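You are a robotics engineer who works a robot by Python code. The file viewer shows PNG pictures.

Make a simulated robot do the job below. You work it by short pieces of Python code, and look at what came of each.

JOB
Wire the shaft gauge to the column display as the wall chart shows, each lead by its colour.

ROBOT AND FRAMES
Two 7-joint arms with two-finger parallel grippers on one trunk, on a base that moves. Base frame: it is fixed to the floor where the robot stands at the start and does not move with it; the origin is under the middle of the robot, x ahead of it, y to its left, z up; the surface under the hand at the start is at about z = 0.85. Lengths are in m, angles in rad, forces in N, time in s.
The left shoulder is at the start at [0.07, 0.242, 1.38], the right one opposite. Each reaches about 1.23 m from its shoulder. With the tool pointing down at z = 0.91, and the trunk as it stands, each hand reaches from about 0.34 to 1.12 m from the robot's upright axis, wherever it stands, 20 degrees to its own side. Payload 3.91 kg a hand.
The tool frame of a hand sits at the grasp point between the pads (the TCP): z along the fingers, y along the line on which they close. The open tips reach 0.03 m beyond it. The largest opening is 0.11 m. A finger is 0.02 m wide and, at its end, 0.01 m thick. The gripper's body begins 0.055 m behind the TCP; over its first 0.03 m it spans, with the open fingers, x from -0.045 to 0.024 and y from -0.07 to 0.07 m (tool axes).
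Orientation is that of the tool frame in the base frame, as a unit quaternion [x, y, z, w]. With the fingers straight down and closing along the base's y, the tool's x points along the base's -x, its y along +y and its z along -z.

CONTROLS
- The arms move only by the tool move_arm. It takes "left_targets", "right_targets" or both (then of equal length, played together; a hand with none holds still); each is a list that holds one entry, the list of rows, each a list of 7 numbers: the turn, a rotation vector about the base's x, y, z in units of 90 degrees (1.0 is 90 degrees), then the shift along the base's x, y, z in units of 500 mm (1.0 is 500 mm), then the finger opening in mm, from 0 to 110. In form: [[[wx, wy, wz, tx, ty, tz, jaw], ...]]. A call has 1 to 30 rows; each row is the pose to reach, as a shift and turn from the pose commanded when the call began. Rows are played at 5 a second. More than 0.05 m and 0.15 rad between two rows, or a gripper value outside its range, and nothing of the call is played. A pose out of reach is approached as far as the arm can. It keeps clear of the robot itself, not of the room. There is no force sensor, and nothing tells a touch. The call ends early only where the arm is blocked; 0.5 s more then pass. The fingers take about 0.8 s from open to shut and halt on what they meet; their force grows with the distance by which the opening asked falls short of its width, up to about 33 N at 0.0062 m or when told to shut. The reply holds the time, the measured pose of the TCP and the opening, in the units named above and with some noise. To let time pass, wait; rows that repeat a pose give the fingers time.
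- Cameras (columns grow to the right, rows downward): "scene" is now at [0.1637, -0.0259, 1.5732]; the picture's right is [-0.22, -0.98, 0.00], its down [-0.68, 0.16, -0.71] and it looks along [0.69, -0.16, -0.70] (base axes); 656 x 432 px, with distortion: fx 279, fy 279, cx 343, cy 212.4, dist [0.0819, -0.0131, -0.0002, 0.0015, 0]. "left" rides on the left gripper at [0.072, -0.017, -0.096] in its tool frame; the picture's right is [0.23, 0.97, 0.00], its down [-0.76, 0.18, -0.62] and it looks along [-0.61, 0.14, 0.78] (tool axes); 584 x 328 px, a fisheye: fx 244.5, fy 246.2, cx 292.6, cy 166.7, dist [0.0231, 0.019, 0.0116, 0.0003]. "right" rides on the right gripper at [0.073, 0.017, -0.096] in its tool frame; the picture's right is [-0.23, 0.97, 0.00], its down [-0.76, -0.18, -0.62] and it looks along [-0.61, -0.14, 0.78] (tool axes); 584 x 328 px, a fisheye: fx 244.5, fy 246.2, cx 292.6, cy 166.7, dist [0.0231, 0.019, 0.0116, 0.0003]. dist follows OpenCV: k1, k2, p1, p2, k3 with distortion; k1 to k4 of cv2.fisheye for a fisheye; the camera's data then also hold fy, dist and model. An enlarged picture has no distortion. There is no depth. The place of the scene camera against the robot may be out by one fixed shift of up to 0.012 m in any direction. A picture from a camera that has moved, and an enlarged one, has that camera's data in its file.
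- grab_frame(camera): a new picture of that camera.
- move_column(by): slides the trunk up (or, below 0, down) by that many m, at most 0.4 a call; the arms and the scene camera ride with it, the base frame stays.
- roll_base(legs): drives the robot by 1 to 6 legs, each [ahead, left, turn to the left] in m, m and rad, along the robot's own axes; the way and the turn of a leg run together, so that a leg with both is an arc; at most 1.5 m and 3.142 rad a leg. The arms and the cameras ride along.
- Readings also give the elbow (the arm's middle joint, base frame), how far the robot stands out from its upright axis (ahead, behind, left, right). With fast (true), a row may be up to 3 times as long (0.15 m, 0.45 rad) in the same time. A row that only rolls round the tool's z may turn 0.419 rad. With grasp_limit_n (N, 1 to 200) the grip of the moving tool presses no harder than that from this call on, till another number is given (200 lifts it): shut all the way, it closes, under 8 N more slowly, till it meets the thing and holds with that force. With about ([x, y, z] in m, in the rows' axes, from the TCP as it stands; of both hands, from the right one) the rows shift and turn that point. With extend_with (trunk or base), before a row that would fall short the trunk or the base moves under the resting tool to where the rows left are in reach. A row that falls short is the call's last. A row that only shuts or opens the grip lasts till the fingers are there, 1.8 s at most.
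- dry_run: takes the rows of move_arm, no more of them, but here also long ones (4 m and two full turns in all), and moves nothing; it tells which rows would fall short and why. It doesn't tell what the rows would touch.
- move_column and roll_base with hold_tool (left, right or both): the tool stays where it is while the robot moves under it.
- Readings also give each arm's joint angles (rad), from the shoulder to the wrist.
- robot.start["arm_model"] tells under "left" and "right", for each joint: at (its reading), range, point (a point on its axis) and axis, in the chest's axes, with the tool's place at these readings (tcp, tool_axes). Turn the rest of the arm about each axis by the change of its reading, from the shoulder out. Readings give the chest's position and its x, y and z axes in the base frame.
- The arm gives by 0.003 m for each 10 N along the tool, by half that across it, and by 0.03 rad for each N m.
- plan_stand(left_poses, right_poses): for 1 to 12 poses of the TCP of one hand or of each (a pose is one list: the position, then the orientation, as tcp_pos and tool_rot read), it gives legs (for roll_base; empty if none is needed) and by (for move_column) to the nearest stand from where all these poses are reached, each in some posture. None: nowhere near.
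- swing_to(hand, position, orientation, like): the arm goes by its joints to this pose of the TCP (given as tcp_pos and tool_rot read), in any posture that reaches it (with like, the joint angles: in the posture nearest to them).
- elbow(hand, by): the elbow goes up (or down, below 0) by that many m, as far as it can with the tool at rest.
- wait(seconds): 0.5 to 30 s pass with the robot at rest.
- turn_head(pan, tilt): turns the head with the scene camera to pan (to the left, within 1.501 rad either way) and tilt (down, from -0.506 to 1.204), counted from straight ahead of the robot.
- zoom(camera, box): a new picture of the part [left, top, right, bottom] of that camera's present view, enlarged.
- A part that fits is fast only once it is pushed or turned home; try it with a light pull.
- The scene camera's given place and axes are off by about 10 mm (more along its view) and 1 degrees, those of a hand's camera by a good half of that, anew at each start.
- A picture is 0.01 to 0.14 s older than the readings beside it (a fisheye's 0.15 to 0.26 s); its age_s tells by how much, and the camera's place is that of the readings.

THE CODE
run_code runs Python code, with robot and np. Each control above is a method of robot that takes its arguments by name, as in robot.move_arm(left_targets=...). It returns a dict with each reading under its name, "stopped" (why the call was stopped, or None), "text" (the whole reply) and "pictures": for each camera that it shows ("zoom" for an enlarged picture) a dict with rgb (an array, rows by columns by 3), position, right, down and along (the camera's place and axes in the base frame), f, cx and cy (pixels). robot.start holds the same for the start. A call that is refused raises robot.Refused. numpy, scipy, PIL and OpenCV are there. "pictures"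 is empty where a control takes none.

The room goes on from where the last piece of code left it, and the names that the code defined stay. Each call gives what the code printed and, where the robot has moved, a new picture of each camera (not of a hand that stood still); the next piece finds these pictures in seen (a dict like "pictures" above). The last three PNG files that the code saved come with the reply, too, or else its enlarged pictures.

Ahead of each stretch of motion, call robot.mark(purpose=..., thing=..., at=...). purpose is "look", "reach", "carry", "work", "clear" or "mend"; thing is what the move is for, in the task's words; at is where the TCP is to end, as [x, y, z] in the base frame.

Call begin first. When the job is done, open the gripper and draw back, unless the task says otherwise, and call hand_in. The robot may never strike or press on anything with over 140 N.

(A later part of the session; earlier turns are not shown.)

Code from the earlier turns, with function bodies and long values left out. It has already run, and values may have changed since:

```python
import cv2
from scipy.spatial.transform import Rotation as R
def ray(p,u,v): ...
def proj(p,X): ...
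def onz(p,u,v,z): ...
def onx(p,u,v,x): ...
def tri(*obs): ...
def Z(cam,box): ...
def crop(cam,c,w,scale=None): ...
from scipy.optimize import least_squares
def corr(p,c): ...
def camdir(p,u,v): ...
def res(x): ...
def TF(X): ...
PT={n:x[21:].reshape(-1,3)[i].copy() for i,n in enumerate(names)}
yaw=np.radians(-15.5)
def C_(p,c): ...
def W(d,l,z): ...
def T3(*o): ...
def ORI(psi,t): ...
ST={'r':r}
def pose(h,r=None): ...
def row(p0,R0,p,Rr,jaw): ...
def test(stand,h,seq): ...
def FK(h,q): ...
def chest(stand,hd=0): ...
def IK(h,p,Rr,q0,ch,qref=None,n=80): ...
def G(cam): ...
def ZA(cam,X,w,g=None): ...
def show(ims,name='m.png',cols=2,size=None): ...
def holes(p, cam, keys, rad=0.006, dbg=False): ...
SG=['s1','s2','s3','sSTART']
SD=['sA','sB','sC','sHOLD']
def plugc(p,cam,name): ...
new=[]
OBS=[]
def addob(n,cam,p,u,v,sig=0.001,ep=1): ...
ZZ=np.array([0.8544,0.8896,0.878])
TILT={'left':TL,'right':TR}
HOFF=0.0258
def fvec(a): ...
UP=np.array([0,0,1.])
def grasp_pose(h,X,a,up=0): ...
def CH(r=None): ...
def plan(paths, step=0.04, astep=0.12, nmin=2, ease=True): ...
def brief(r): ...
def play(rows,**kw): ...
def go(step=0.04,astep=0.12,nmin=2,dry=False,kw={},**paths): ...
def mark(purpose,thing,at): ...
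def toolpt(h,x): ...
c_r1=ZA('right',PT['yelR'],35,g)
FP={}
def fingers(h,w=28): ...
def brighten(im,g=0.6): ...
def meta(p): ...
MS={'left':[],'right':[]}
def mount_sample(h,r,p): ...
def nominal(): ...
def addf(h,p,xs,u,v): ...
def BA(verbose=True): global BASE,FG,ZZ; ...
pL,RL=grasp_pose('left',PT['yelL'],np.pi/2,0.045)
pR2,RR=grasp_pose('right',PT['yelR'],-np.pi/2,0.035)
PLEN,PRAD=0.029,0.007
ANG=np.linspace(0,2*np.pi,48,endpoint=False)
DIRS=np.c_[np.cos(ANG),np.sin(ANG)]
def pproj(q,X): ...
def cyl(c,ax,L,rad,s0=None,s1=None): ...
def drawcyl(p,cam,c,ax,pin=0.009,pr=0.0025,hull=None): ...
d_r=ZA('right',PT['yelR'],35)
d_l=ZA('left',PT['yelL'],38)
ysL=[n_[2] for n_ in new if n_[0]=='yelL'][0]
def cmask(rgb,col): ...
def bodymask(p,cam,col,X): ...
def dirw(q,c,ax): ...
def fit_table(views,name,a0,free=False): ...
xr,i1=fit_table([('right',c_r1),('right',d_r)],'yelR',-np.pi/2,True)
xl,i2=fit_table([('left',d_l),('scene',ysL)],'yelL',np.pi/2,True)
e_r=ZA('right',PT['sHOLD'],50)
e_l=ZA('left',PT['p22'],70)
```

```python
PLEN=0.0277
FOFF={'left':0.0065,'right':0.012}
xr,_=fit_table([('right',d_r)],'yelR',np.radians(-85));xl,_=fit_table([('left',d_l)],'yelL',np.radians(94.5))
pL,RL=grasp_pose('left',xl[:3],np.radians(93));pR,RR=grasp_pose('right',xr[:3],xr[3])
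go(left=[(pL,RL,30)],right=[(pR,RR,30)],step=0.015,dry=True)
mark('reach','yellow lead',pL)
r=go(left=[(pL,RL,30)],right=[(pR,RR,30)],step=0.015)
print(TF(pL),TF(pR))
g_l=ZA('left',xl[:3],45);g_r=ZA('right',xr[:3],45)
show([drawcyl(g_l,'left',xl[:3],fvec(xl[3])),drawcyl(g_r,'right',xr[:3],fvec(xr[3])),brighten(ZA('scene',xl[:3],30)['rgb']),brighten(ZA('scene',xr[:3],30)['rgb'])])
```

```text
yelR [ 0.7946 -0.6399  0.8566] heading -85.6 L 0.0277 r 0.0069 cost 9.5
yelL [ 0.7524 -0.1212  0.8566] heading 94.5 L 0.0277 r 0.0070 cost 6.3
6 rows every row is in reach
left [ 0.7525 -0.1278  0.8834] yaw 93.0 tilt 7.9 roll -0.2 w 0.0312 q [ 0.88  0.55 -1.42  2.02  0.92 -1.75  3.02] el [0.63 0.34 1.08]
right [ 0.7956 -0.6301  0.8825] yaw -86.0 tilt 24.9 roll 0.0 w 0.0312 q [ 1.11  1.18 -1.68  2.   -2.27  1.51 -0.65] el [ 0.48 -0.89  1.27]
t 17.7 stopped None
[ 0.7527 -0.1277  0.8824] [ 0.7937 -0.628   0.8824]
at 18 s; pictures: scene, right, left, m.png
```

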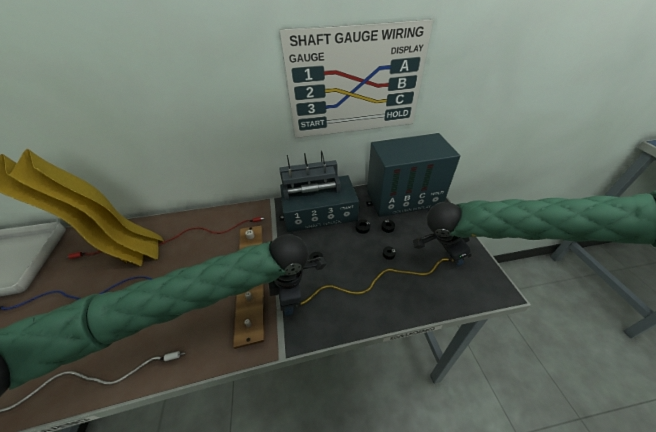

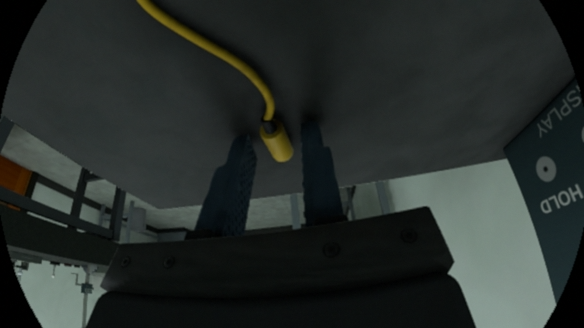

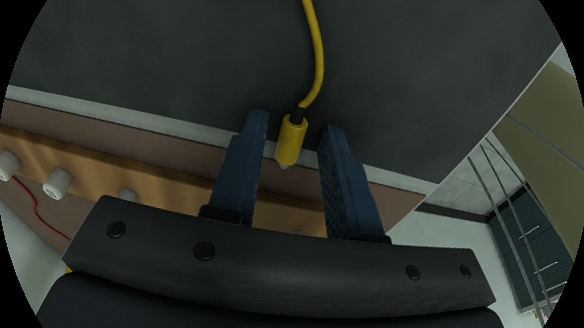

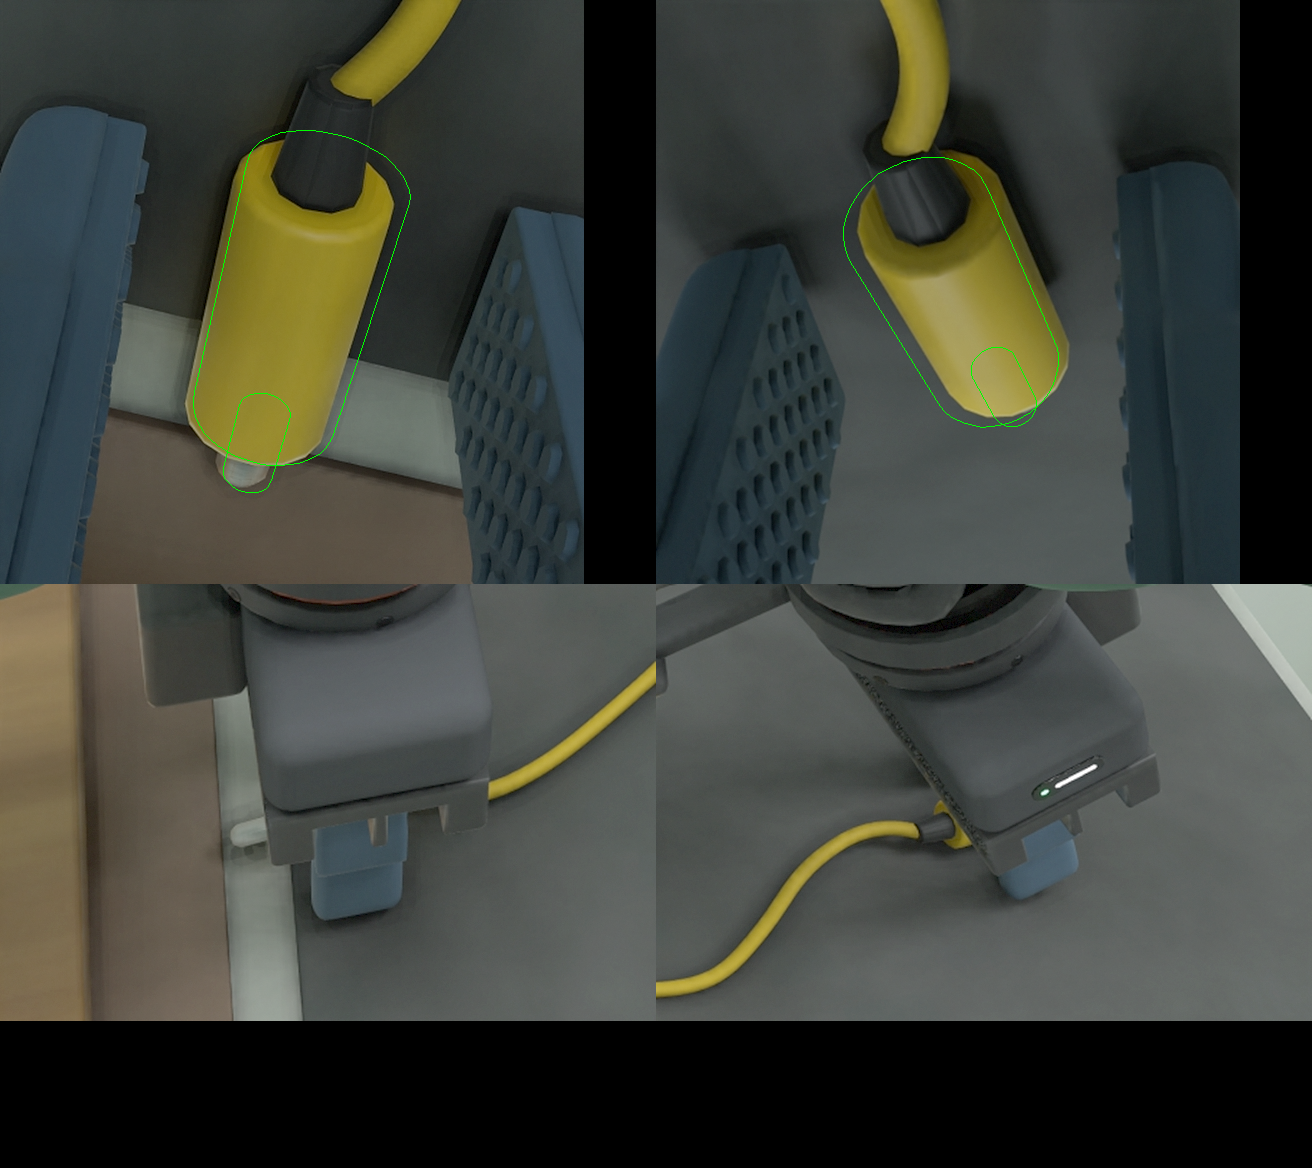

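```python
def toolcam(h,p):
    o,M=nominal()[h];q=dict(p);q['position']=o;q['right'],q['down'],q['along']=M.T;return q
def FH(h,X):
    t=TILT[h];return np.array([-X[0]*np.cos(t)+X[2]*np.sin(t),X[1],-X[0]*np.sin(t)-X[2]*np.cos(t)])
def HF(h,v):
    t=TILT[h];return np.array([-v[0]*np.cos(t)-v[2]*np.sin(t),v[1],v[0]*np.sin(t)-v[2]*np.cos(t)])
def axv(h,yw,pt): return HF(h,[np.cos(yw)*np.cos(pt),np.sin(yw)*np.cos(pt),np.sin(pt)])
def fit_tool(h,p,col,held=False,pin=0.009,pr=0.0025):
    pt=toolcam(h,p);q=C_(pt,h);X0=HF(h,[FOFF[h],0,-HOFF]);hull=bodymask(pt,h,col,X0);w=dirw(q,X0,axv(h,0,0))
    def f(x):
        s=(pproj(q,cyl(HF(h,x[:3]),axv(h,x[3],x[4]),PLEN,PRAD-0.0001))@DIRS.T).max(0)-(hull@DIRS.T).max(0)
        return np.r_[w*s*0.14/q['f']/0.0002,x[4]/(0.05 if held else 0.003),x[1]/(0.0003 if held else 0.01),x[3]/(0.01 if held else 1)]
    s=least_squares(f,np.r_[FOFF[h],0,-HOFF,0,0],loss='soft_l1',x_scale=[.001,.001,.001,.05,.05]);x=s.x
    print(h,'plug fwd,left,up mm',(x[:3]*1000).round(1),'yaw,pitch',np.degrees(x[3:]).round(1),'cost %.1f'%s.cost)
    return x,drawcyl(pt,h,HF(h,x[:3]),axv(h,x[3],x[4]),pin,pr,hull)
for h in MS: mount_sample(h,ST['r'],seen[h])
a,i1=fit_tool('left',g_l,'yel');b,i2=fit_tool('right',g_r,'yel')
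for h in MS: print(h,np.array([o for o,M in MS[h]]))
show([i1,i2])
```

```text
left plug fwd,left,up mm [  9.3  -0.9 -28.4] yaw,pitch [1.7 0. ] cost 1.8
right plug fwd,left,up mm [ 12.   -0.4 -26.9] yaw,pitch [ 0.6 -0. ] cost 5.3
left [[ 0.0721 -0.0191 -0.0957]
 [ 0.0706 -0.0176 -0.0946]
 [ 0.0754 -0.0172 -0.0947]
 [ 0.073  -0.0172 -0.0945]]
right [[ 0.0714  0.0173 -0.0957]
 [ 0.0725  0.0174 -0.0961]
 [ 0.0709  0.0174 -0.0951]
 [ 0.0733  0.0168 -0.0953]]
at 18 s; pictures: m.png
```

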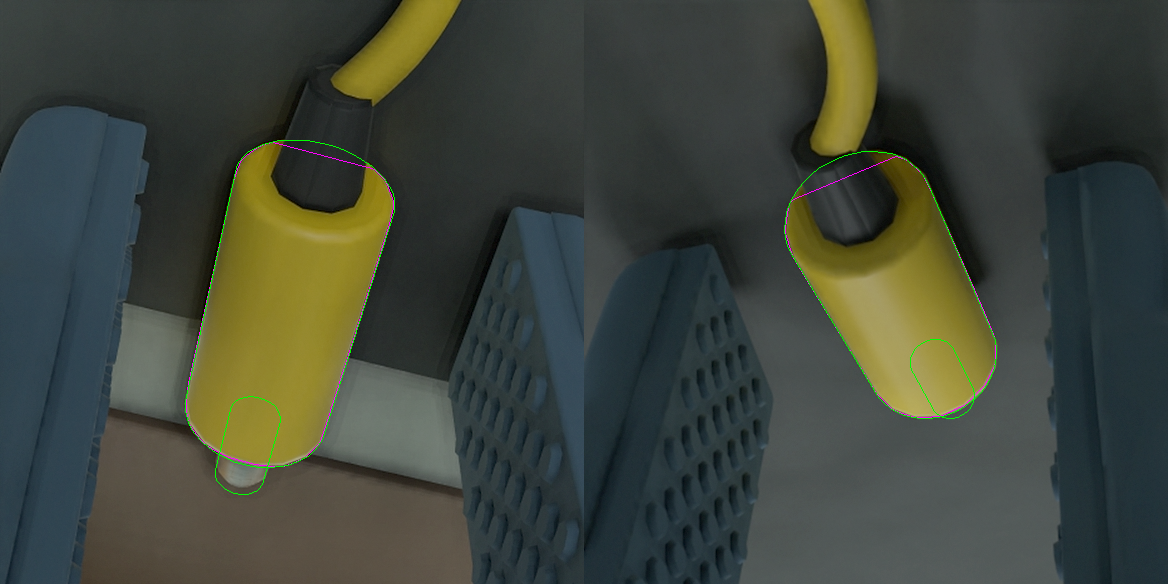

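```python
def rel(dp,jaw,rv=(0,0,0)): return [float(a) for a in np.r_[np.array(rv)/(np.pi/2),np.array(dp)/0.5,jaw]]
mark('reach','yellow lead',pL-UP*0.001)
r=play(dict(left_targets=[[rel([0,0,-0.002],24),rel([0,0,-0.002],0)]],right_targets=[[rel([0,0,-0.001],24),rel([0,0,-0.001],0)]]))
def ZT(h,w=40):
    g=toolcam(h,G(h));u,v=proj(C_(g,h),HF(h,[FOFF[h],0,-HOFF]));return Z(h,[u-w,v-w,u+w,v+w])
h_l=ZT('left');h_r=ZT('right')
a,i1=fit_tool('left',h_l,'yel',True);b,i2=fit_tool('right',h_r,'yel',True)
show([i1,i2])
```

```text
left [ 0.753  -0.1289  0.8826] yaw 93.0 tilt 8.1 roll -0.2 w 0.0127 q [ 0.88  0.55 -1.42  2.01  0.92 -1.75  3.02] el [0.63 0.34 1.08]
right [ 0.794  -0.6286  0.8819] yaw -85.9 tilt 25.1 roll 0.4 w 0.0125 q [ 1.11  1.18 -1.68  2.   -2.28  1.5  -0.65] el [ 0.47 -0.88  1.27]
t 18.4 stopped None
left plug fwd,left,up mm [ 10.2   0.8 -27.4] yaw,pitch [ 2.  -1.4] cost 84.9
right plug fwd,left,up mm [ 12.3  -1.6 -26. ] yaw,pitch [-6.  -3.3] cost 108.0
at 18 s; pictures: scene, right, left, m.png
```

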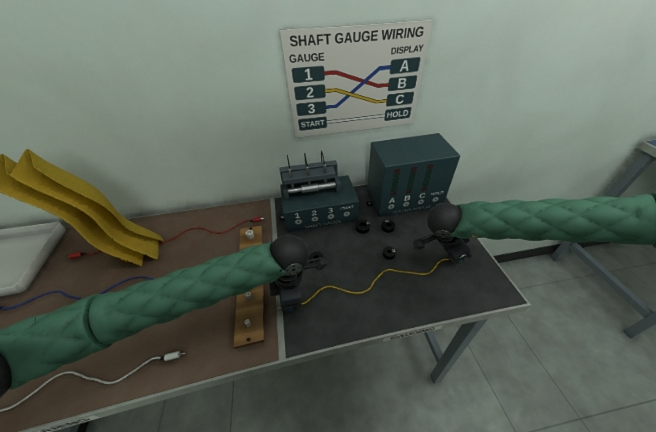

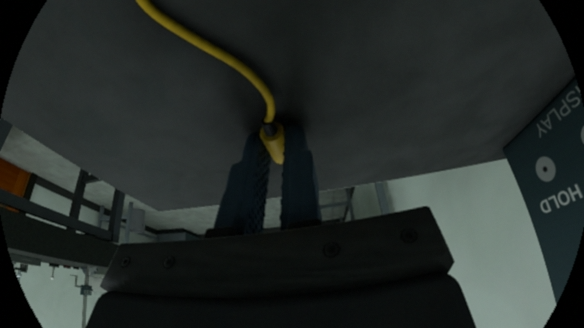

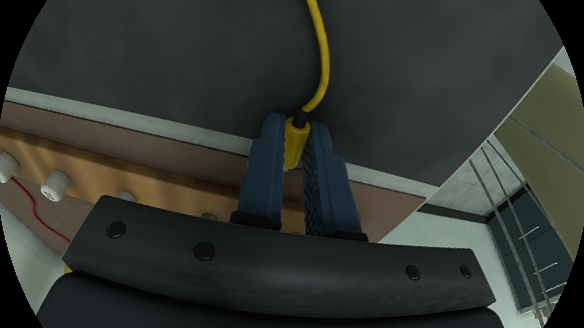

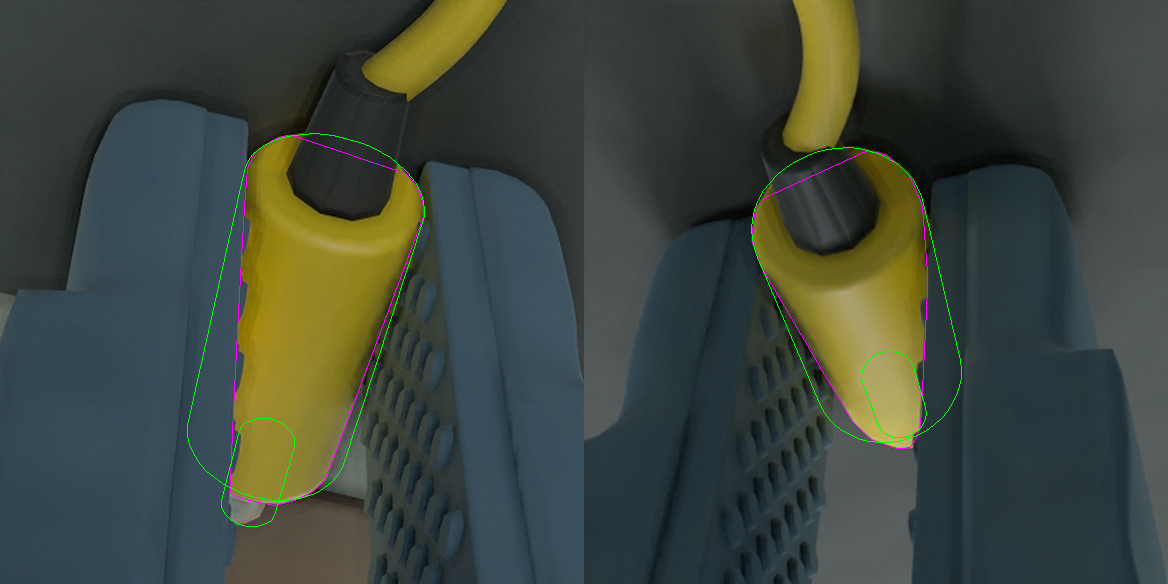

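```python
def occluded(o,X,wd):
    t=np.linspace(0,0.985,80)[:,None,None];Pp=o+(X[None]-o)*t
    return ((abs(Pp[...,0])<0.0108)&(abs(Pp[...,1])>wd/2-0.0006)&(abs(Pp[...,1])<wd/2+0.012)&(Pp[...,2]<0.0305)&(Pp[...,2]>-0.055)).any(0)
def fit_tool(h,p,col,held=False,pin=0.009,pr=0.0025,x0=None,prior=None):
    pt=toolcam(h,p);q=C_(pt,h);x=np.r_[FOFF[h]+0.001,0,-HOFF,0,0] if x0 is None else np.array(x0);X0=HF(h,x[:3]);hull=bodymask(pt,h,col,X0);w0=dirw(q,X0,axv(h,0,0))
    for it in range(2):
        w=w0.copy()
        if held:
            X=cyl(HF(h,x[:3]),axv(h,x[3],x[4]),PLEN,PRAD-0.0001);k=(pproj(q,X)@DIRS.T).argmax(0);oc=occluded(q['position'],X[k],0.0128);w[oc]=0
        def f(x):
            s=(pproj(q,cyl(HF(h,x[:3]),axv(h,x[3],x[4]),PLEN,PRAD-0.0001))@DIRS.T).max(0)-(hull@DIRS.T).max(0)
            r=np.r_[w*s*0.14/q['f']/0.0002,x[4]/(0.05 if held else 0.003),x[1]/(0.0003 if held else 0.01),x[3]/(0.01 if held else 1)]
            if prior is not None: r=np.r_[r,(x[2]-prior)/0.0002]
            return r
        s=least_squares(f,x,loss='soft_l1',x_scale=[.001,.001,.001,.05,.05]);x=s.x
    print(h,'plug fwd,left,up mm',(x[:3]*1000).round(1),'yaw,pitch',np.degrees(x[3:]).round(1),'cost %.1f'%s.cost,int((w>0).sum()))
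    return x,drawcyl(pt,h,HF(h,x[:3]),axv(h,x[3],x[4]),pin,pr,hull)
a,i1=fit_tool('left',h_l,'yel',True);b,i2=fit_tool('right',h_r,'yel',True)
def O(h,a): return ORI(yaw+np.radians(a),TILT[h])
F0=fvec(0);LF=fvec(np.pi/2)
def ins_pose(h,sock,gap,pin=0.009,x=None):
    x=x if x is not None else np.r_[FOFF[h],0,-HOFF,0,0]
    return PT[sock]-F0*(gap+pin+PLEN/2+x[0])-UP*x[2]-LF*x[1]
pIn=ins_pose('left','s2',0.025,x=a)
wl=[(W(0.755,-0.14,0.94),O('left',85),0),(W(0.82,-0.19,1.05),O('left',45),0),(W(0.91,-0.235,1.0),O('left',5),0),(pIn,O('left',0),0)]
wr=[(W(0.79,-0.62,0.94),O('right',-80),0),(W(0.81,-0.60,1.05),O('right',-45),0),(W(0.84,-0.58,1.04),O('right',-5),0),(W(0.85,-0.57,0.99),O('right',0),0)]
go(left=wl,right=wr,step=0.03,dry=True)
mark('carry','yellow lead',pIn)
r=go(left=wl,right=wr,step=0.03)
print(TF(pIn))
```

```text
left plug fwd,left,up mm [  9.2  -0.  -25.7] yaw,pitch [-0.2 -0.7] cost 0.8 22
right plug fwd,left,up mm [ 11.2  -0.1 -24.5] yaw,pitch [-0.1 -0.5] cost 2.2 31
20 rows every row is in reach
left [ 0.963  -0.2403  0.9185] yaw 0.2 tilt 8.1 roll -0.1 w 0.0126 q [ 1.18  0.33 -1.56  1.58  1.05 -1.41  1.29] el [0.74 0.23 1.18]
right [ 0.8509 -0.5693  0.9908] yaw -0.0 tilt 25.1 roll 0.0 w 0.0125 q [ 1.25  1.3  -1.66  2.14 -2.27  1.03 -2.09] el [ 0.44 -0.91  1.33]
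t 22.8 stopped None
[ 0.9632 -0.2409  0.9188]
at 23 s; pictures: scene, right, left
```

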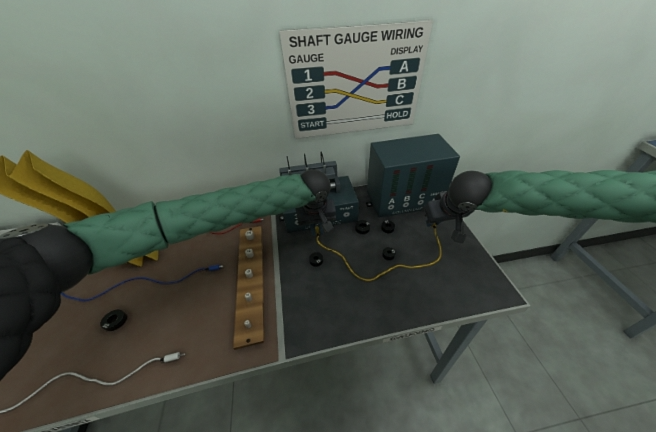

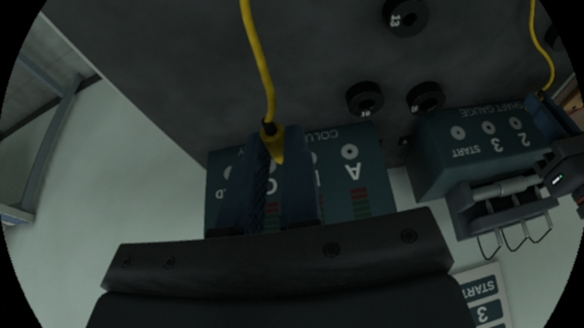

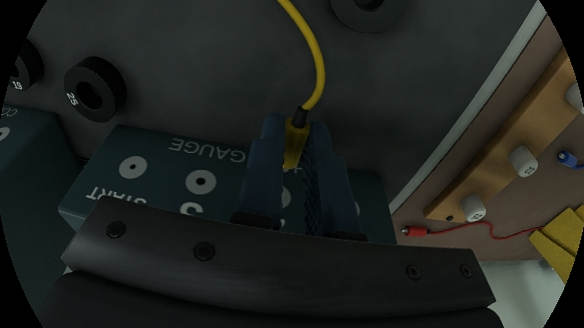

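```python
for h in MS: mount_sample(h,ST['r'],seen[h])
gl=G('left');gr=G('right')
k_l=[ZA('left',PT[n],30,gl) for n in ['sSTART','s3','s2','s1']]
k_r=[ZA('right',(PT['s2']+PT['s3'])/2,45,gr),ZA('right',PT['sA'],30,gr),ZA('right',PT['s2']-F0*0.025,22,gr)]
for p,n in zip(k_l,['sSTART','s3','s2','s1']): holes(p,'left',[n],dbg=True)
holes(k_r[0],'right',SG,dbg=True);holes(k_r[1],'right',['sA'],dbg=True)
h_l2=ZT('left');a2,i1=fit_tool('left',h_l2,'yel',True)
show([brighten(p['rgb']) for p in k_l]);show([brighten(p['rgb']) for p in k_r]+[i1],'m2.png')
```

```text
sSTART [325. 300.] [ 13.7 325.5 313.9]
s3 [310. 289.] [ 18.9 306.3 307.9]
s2 [320. 310.] [  2.1 318.  311.5]
s3 [160. 338.] [  1.7 159.1 339.8]
sSTART [  9. 365.] [  1.5   8.4 366.6]
sA [286. 305.] [  6.8 286.6 311.8]
left plug fwd,left,up mm [  9.3   0.2 -26.1] yaw,pitch [ 0.2 -0.5] cost 1.0 22
at 23 s; pictures: m.png, m2.png
```

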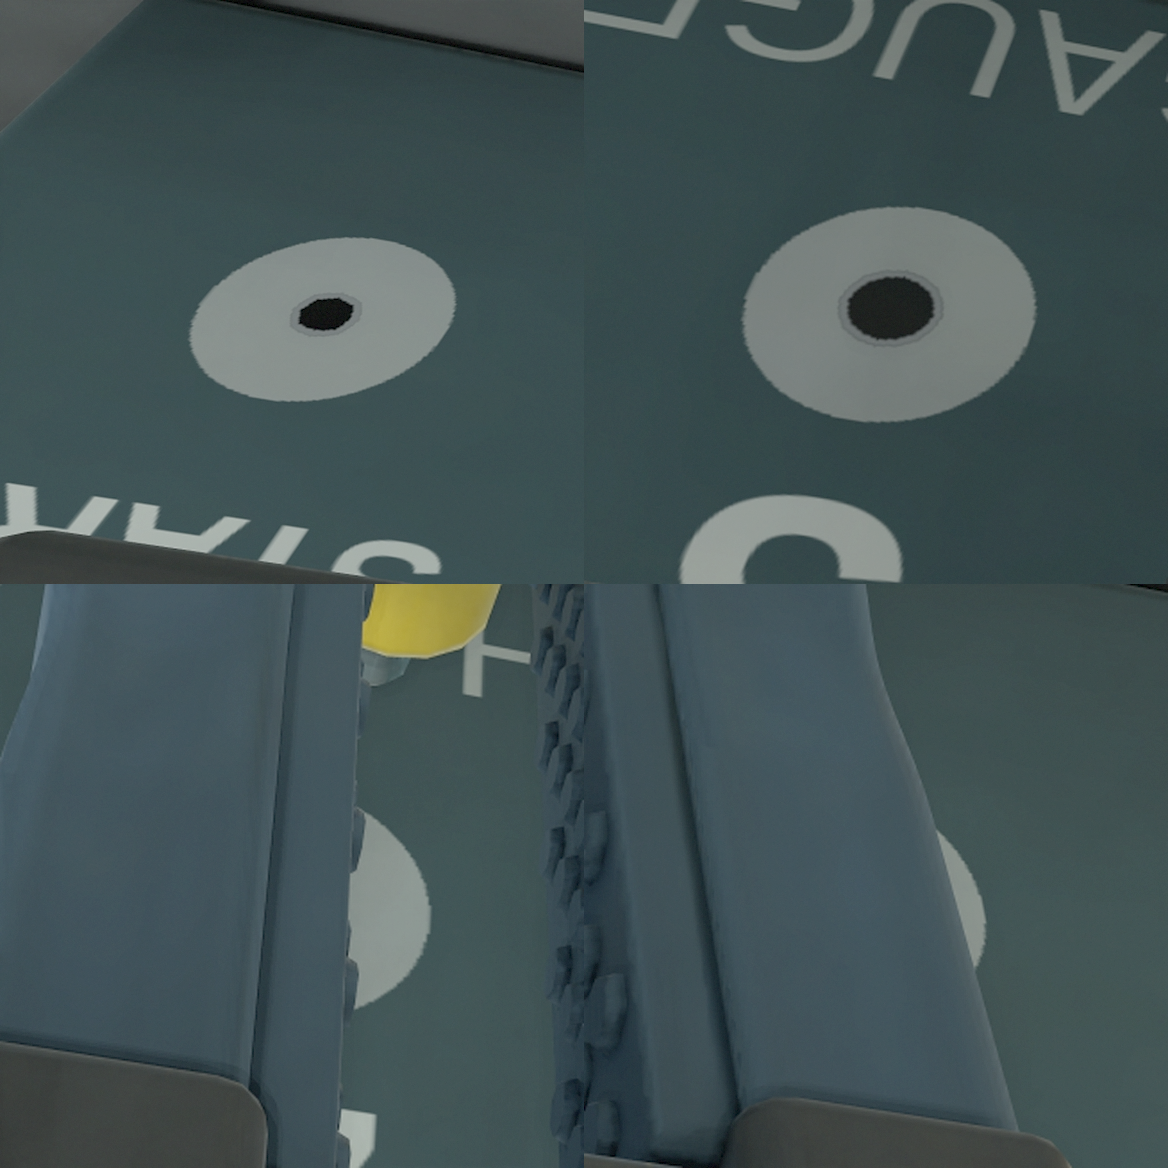

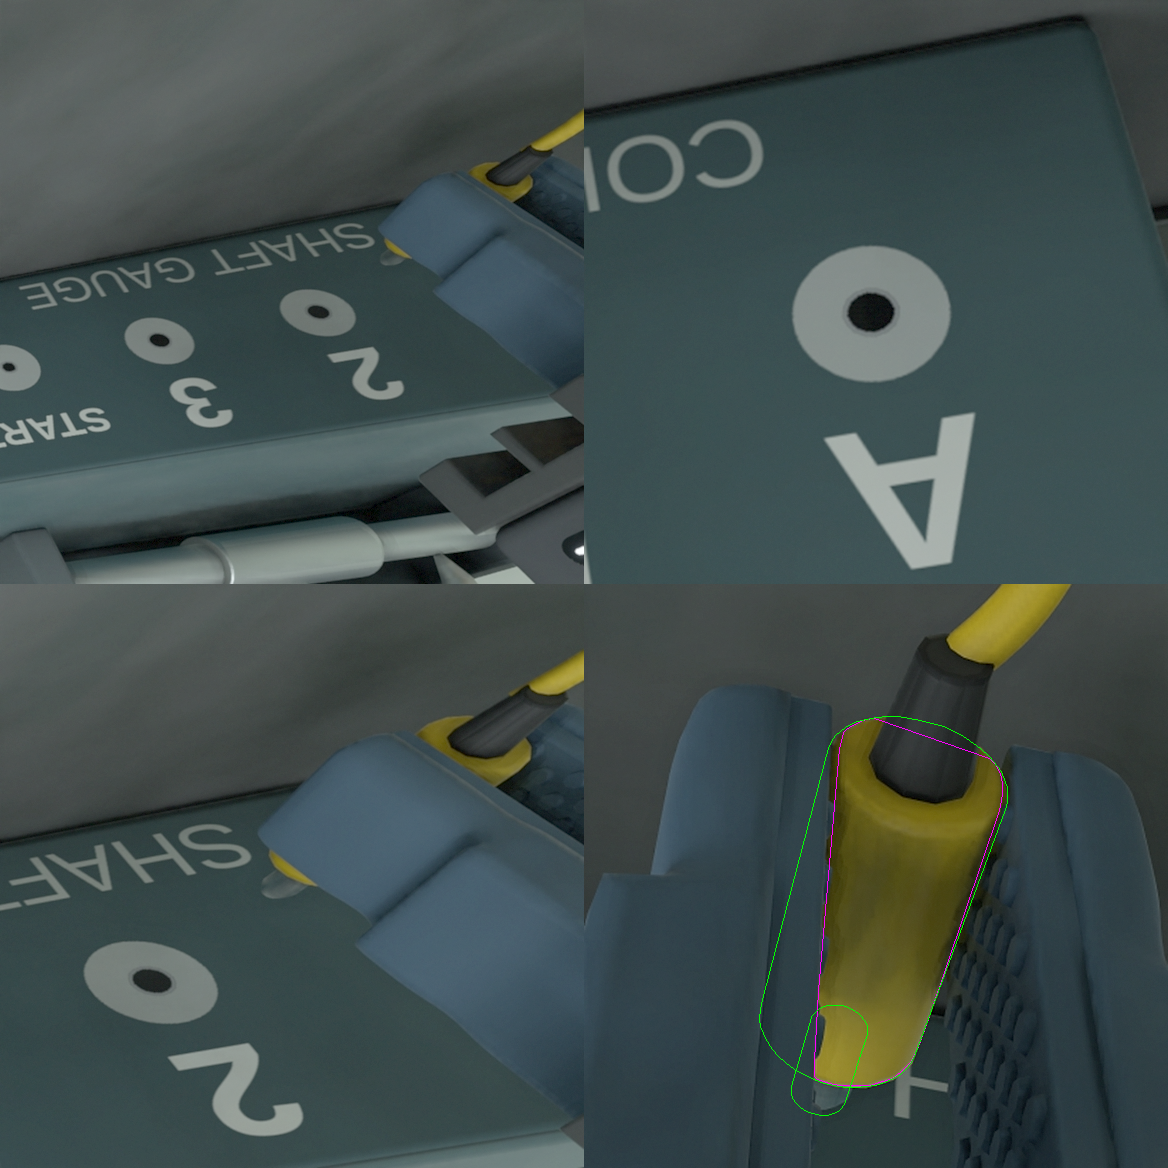

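```python
SK={}
for i,n in enumerate(SG): SK[n]=W(1.0204,-0.2685+0.055*(1.5-i),0.8931)
for i,n in enumerate(SD): SK[n]=W(1.0204,-0.5941+0.055*(1.5-i),0.8931)
def rowfit(h,obs,tsig=0.003):
    p0=obs[0][0];o,M=meta(C_(p0,h));D=[camdir(p,u,v) for p,n,u,v in obs]
    def f(x):
        M2=R.from_rotvec(x[3:]).as_matrix()@M;r=[]
        for (p,n,u,v),d in zip(obs,D):
            w=M2.T@(SK[n]-o-x[:3]);rg=np.linalg.norm(w);r+=list((w/rg-d)*rg/0.00008)
        return np.r_[r,x[:3]/tsig,x[3:]/0.003]
    s=least_squares(f,np.zeros(6),x_scale=0.001);x=s.x
    print(h,'cam shift mm',(TF(x[:3])*1000).round(1),'rot',np.degrees(TF(x[3:])).round(2),'cost %.1f'%s.cost)
    return o+x[:3],R.from_rotvec(x[3:]).as_matrix()@M
def withpose(p,oM):
    q=dict(p);q['position']=oM[0];q['right'],q['down'],q['along']=oM[1].T;return q
def plug_world(h,p,x,oM):
    o,M=meta(C_(toolcam(h,p),h));c=oM[0]+oM[1]@M.T@(HF(h,x[:3])-o);ax=oM[1]@M.T@axv(h,x[3],x[4]);return c,ax
def getholes(h,pairs):
    out=[]
    for p,ks in pairs:
        for n,(u,v) in holes(p,h,ks).items(): out.append((p,n,u,v))
    return out
ol=getholes('left',[(k_l[0],['sSTART']),(k_l[1],['s3'])]);orr=getholes('right',[(k_r[0],SG),(k_r[2],['s2']),(k_r[1],['sA'])])
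for p,n,u,v in ol: addob(n,'left',p,u,v,0.002)
for p,n,u,v in orr: addob(n,'right',p,u,v,0.002)
oL=rowfit('left',ol);oR=rowfit('right',orr)
c,ax=plug_world('left',h_l2,a2,oL);tip=c+ax*(PLEN/2+0.008)
print('tip rel socket (d,l,z) mm',TF(tip-SK['s2'])*1000,'axis',TF(ax))
def ring(c,rad):
    t=np.linspace(0,2*np.pi,60);return c+rad*(np.outer(np.cos(t),LF)+np.outer(np.sin(t),UP))
def overlay(p,oM,c,ax,socks,pin=0.008,pr=0.0025):
    q=withpose(p,oM);im=brighten(p['rgb'],0.6).copy()
    for X in (cyl(c,ax,PLEN,PRAD),cyl(c,ax,0,pr,PLEN/2,PLEN/2+pin)):
        cv2.polylines(im,[cv2.convexHull(np.round(pproj(q,X)).astype(np.int32))],True,(0,255,0),1)
    cv2.polylines(im,[np.round(pproj(q,[c+ax*PLEN/2,c+ax*0.06])).astype(np.int32)],False,(255,255,0),1)
    for n in socks:
        for rad in (0.011,0.0033): cv2.polylines(im,[np.round(pproj(q,ring(SK[n],rad))).astype(np.int32)],True,(255,0,0),1)
    return im
show([overlay(k_l[1],oL,c,ax,SG),overlay(k_l[2],oL,c,ax,SG),overlay(k_l[3],oL,c,ax,SG),overlay(k_r[2],oR,c,ax,SG)])
```

```text
left cam shift mm [-1.  -0.1 -1.1] rot [-0.09  0.01  0.06] cost 0.4
right cam shift mm [-1.6  0.5 -0.1] rot [ 0.03  0.02 -0.18] cost 2.9
tip rel socket (d,l,z) mm [-27.8577  -0.1165  -1.0648] axis [ 0.9999  0.008  -0.0063]
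at 23 s; pictures: m.png
```

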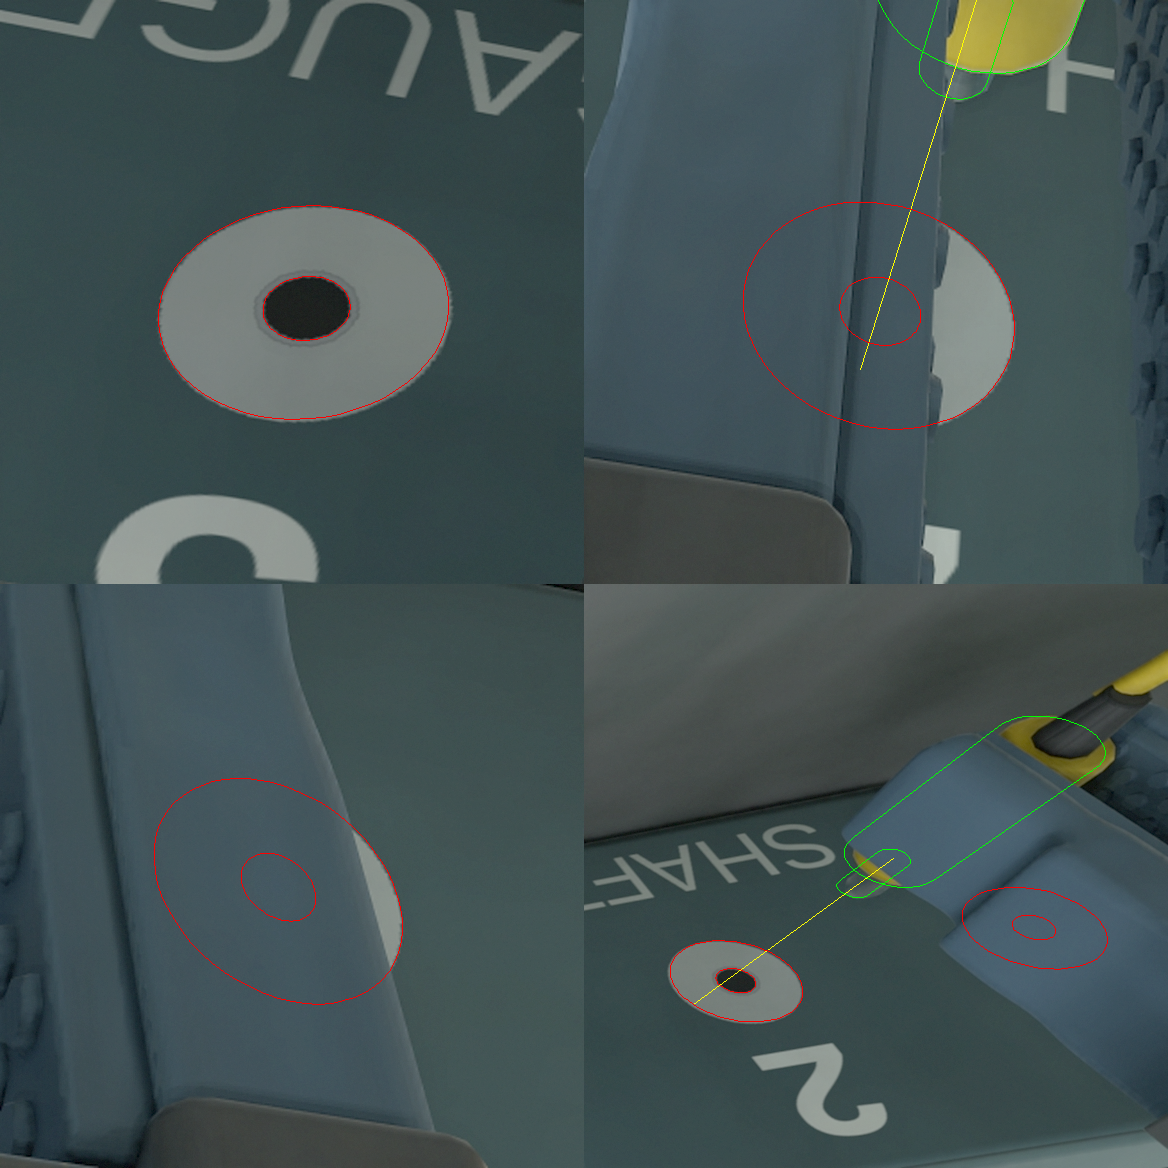

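```python
rd=(c-oL[0])/np.linalg.norm(c-oL[0]);qq=withpose(k_r[2],oR)
print('px per mm toward the left camera',pproj(qq,c-rd*0.001)-pproj(qq,c),TF(rd))
mark('work','yellow lead plug into socket 2',pIn+F0*0.023)
dp=F0*0.0235+UP*0.0003
r=play(dict(left_targets=[[rel(dp*s,0) for s in (0.3,0.7,1)]]))
def measure(h,col,sock,keys,okeys=None,pin=0.008,pr=0.0025,x0=None,w=30):
    o='right' if h=='left' else 'left';g=G(h);pics=[]
    for n in keys:
        u,v=proj(C_(g,h),SK[n])
        if 10<u<574 and 10<v<318: pics.append((ZA(h,SK[n],w,g),[n]))
    ob=getholes(h,pics);print('holes',[(n,round(u),round(v)) for p,n,u,v in ob])
    oM=rowfit(h,ob);pz=ZT(h);x,im=fit_tool(h,pz,col,True,pin,pr,x0)
    c,ax=plug_world(h,pz,x,oM);tip=c+ax*(PLEN/2+pin)
    print('tip rel socket (d,l,z) mm',(TF(tip-SK[sock])*1000).round(1),'axis',TF(ax).round(3))
    ims=[overlay(pz,oM,c,ax,[sock],pin,pr)]+[overlay(p,oM,c,ax,ks,pin,pr) for p,ks in pics][:2];out=dict(c=c,ax=ax,x=x,oM=oM,ob=ob,pz=pz)
    if okeys:
        g2=G(o);ob2=getholes(o,[(ZA(o,SK[n],25,g2),[n]) for n in okeys]);print('other',[(n,round(u),round(v)) for p,n,u,v in ob2])
        oM2=rowfit(o,ob2);p2=ZA(o,c+ax*0.008,20,g2);ims.insert(1,overlay(p2,oM2,c,ax,[sock],pin,pr));out.update(p2=p2,oM2=oM2,ob2=ob2)
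    show(ims);return out
m=measure('left','yel','s2',['s3','sSTART'],['s3','sSTART','sA'])
```

```text
px per mm toward the left camera [[5.7856 0.4264]] [ 0.6461  0.1288 -0.7523]
left [ 0.9868 -0.2397  0.9167] yaw 0.2 tilt 8.1 roll -0.2 w 0.0126 q [ 1.18  0.32 -1.55  1.52  1.06 -1.4   1.24] el [0.75 0.21 1.19]
right [ 0.851  -0.5695  0.9909] yaw -0.0 tilt 25.1 roll 0.0 w 0.0125 q [ 1.25  1.3  -1.66  2.14 -2.27  1.03 -2.09] el [ 0.44 -0.91  1.33]
t 23.8 stopped None
holes [('s3', 314, 336), ('sSTART', 326, 336)]
left cam shift mm [-1.7 -0.7 -2.1] rot [-0.03  0.02  0.02] cost 0.5
left plug fwd,left,up mm [  9.    0.1 -25.8] yaw,pitch [ 0.2 -0.5] cost 0.9 22
tip rel socket (d,l,z) mm [-5.1  1.6 -3.6] axis [ 1.     0.009 -0.007]
other [('s3', 271, 311), ('sSTART', 270, 312), ('sA', 293, 311)]
right cam shift mm [-1.3  0.3 -0.6] rot [ 0.08  0.02 -0.16] cost 1.3
at 24 s; pictures: scene, left, m.png
```

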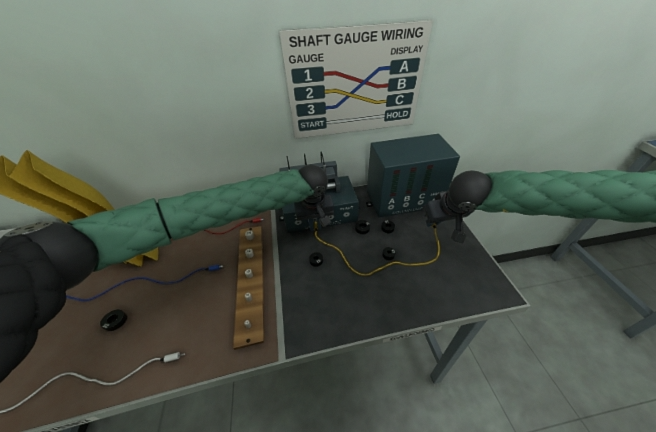

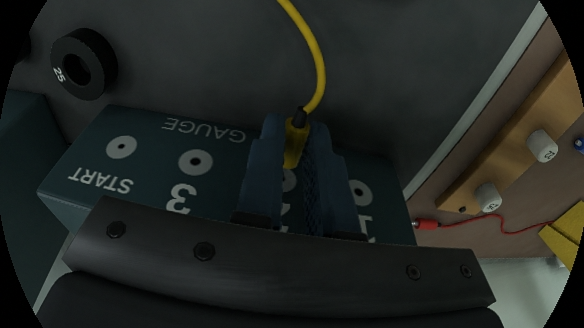

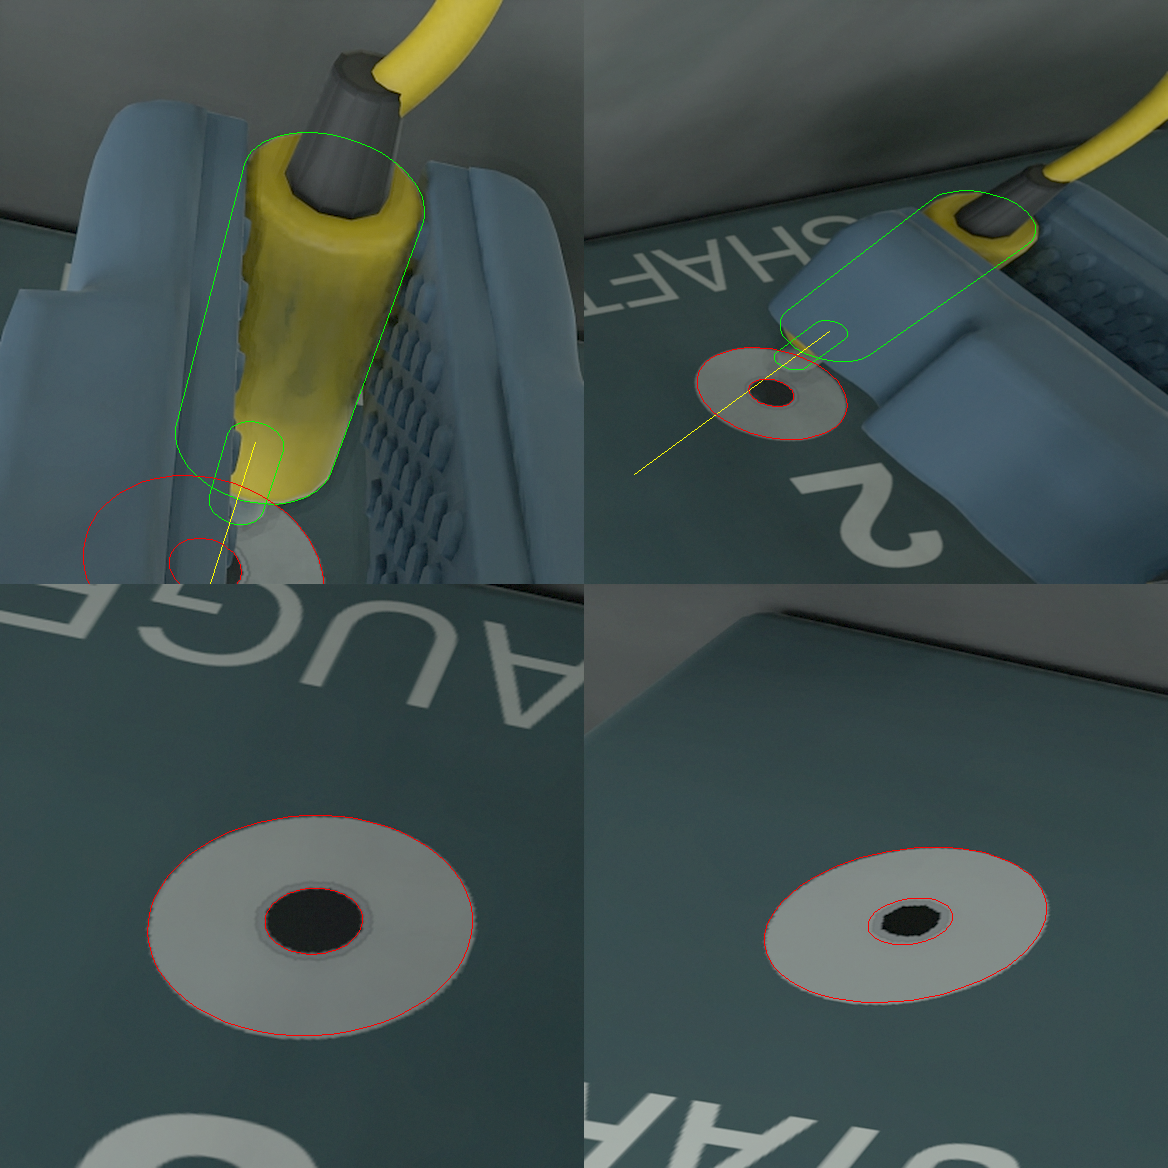

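```python
print(m['pz'].get('age_s'))
dp=F0*0.002+UP*0.0032-LF*0.0016
r=play(dict(left_targets=[[rel(dp*s,0) for s in (0.6,1)]]))
m=measure('left','yel','s2',['s3','sSTART','s1'],['s3','sSTART','sA'])
```

```text
0.206
left [ 0.9878 -0.2421  0.9199] yaw 0.2 tilt 8.1 roll -0.1 w 0.0126 q [ 1.18  0.31 -1.54  1.52  1.06 -1.4   1.24] el [0.75 0.22 1.18]
right [ 0.8511 -0.5697  0.9909] yaw -0.0 tilt 25.1 roll 0.0 w 0.0125 q [ 1.25  1.3  -1.66  2.14 -2.27  1.03 -2.09] el [ 0.44 -0.91  1.33]
t 24.4 stopped None
holes [('s3', 293, 344), ('sSTART', 308, 336), ('s1', 274, 333)]
left cam shift mm [-1.7  0.7 -2.4] rot [-0.08  0.03  0.02] cost 0.8
left plug fwd,left,up mm [  9.2   0.2 -26. ] yaw,pitch [ 0.2 -0.5] cost 1.1 22
tip rel socket (d,l,z) mm [-2.7  0.  -2.6] axis [ 1.     0.008 -0.007]
other [('s3', 270, 318), ('sSTART', 270, 312), ('sA', 293, 310)]
right cam shift mm [-1.5  0.5 -0.5] rot [ 0.07  0.02 -0.16] cost 1.5
at 24 s; pictures: scene, left, m.png
```

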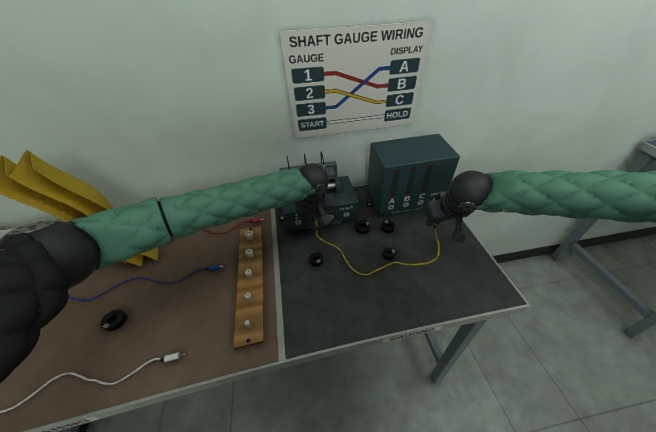

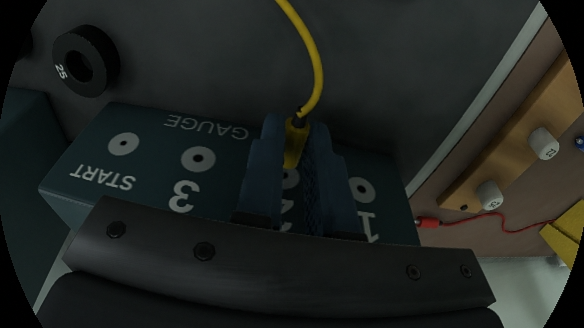

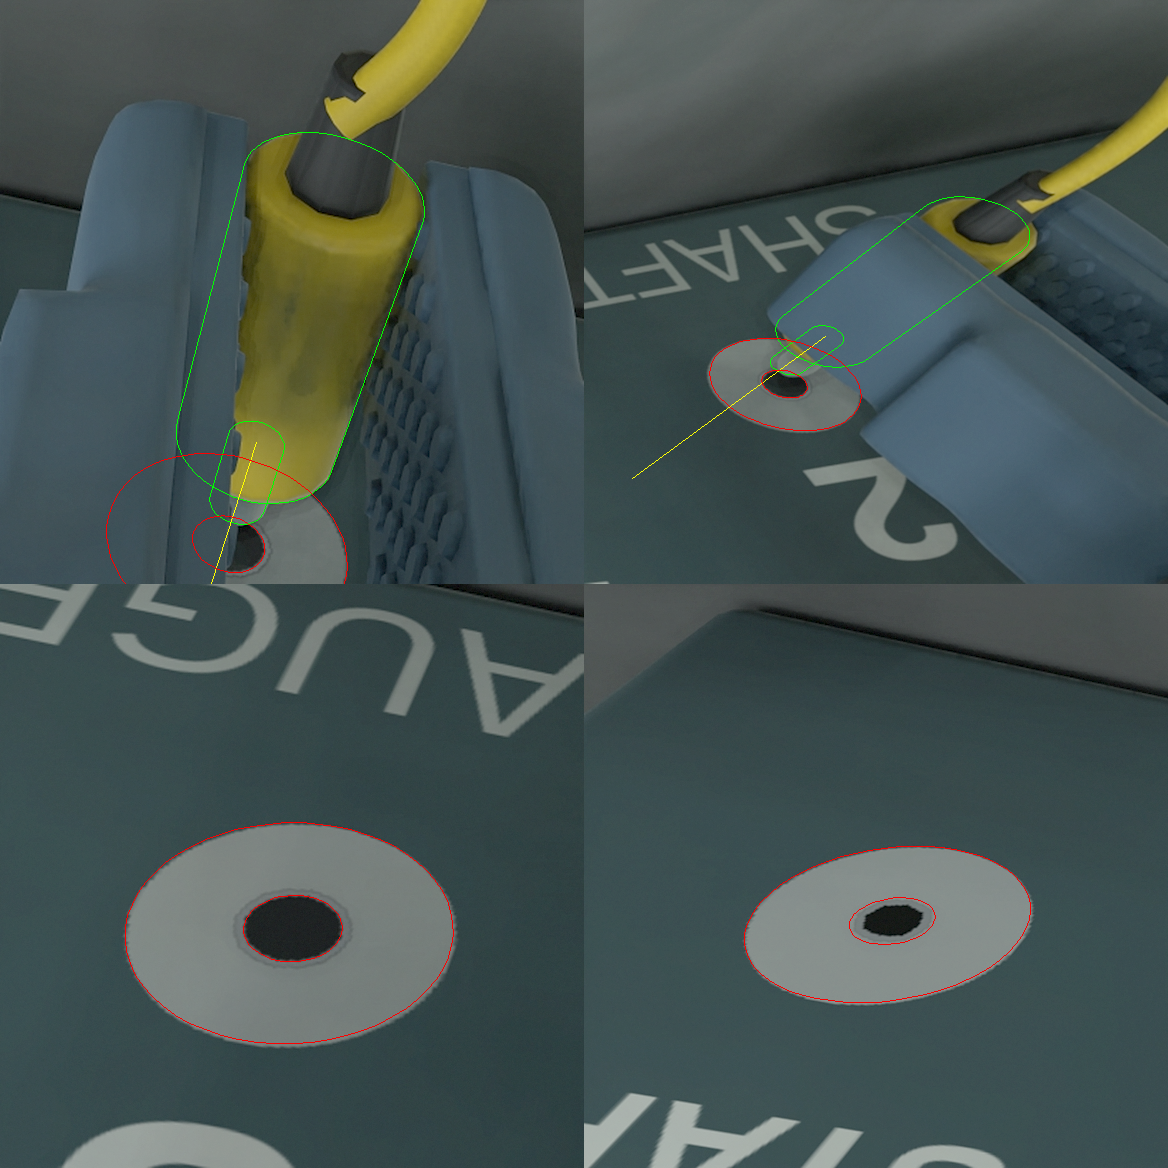

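```python
def settle():
    r=robot.wait(seconds=0.5);ST['r']=r;brief(r);return r
r=settle()
m=measure('left','yel','s2',['s3','sSTART','s1'],['s3','sSTART','sA'])
```

```text
left [ 0.9878 -0.2422  0.92  ] yaw 0.2 tilt 8.1 roll -0.1 w 0.0126 q [ 1.18  0.31 -1.54  1.52  1.06 -1.4   1.24] el [0.75 0.21 1.18]
right [ 0.8509 -0.5694  0.991 ] yaw -0.0 tilt 25.1 roll 0.0 w 0.0125 q [ 1.25  1.3  -1.66  2.14 -2.27  1.03 -2.09] el [ 0.44 -0.91  1.33]
t 24.9 stopped None
holes [('s3', 311, 320), ('sSTART', 323, 318), ('s1', 280, 310)]
left cam shift mm [-0.4  0.4 -1.2] rot [-0.09  0.01  0.03] cost 0.3
left plug fwd,left,up mm [  9.1   0.1 -25.8] yaw,pitch [ 0.2 -0.8] cost 0.9 22
tip rel socket (d,l,z) mm [-1.5 -0.9 -1.1] axis [ 1.     0.008 -0.012]
other [('s3', 270, 319), ('sSTART', 269, 312), ('sA', 293, 310)]
right cam shift mm [-1.4  0.2 -0.6] rot [ 0.07  0.02 -0.16] cost 1.4
at 25 s; pictures: scene, m.png
```

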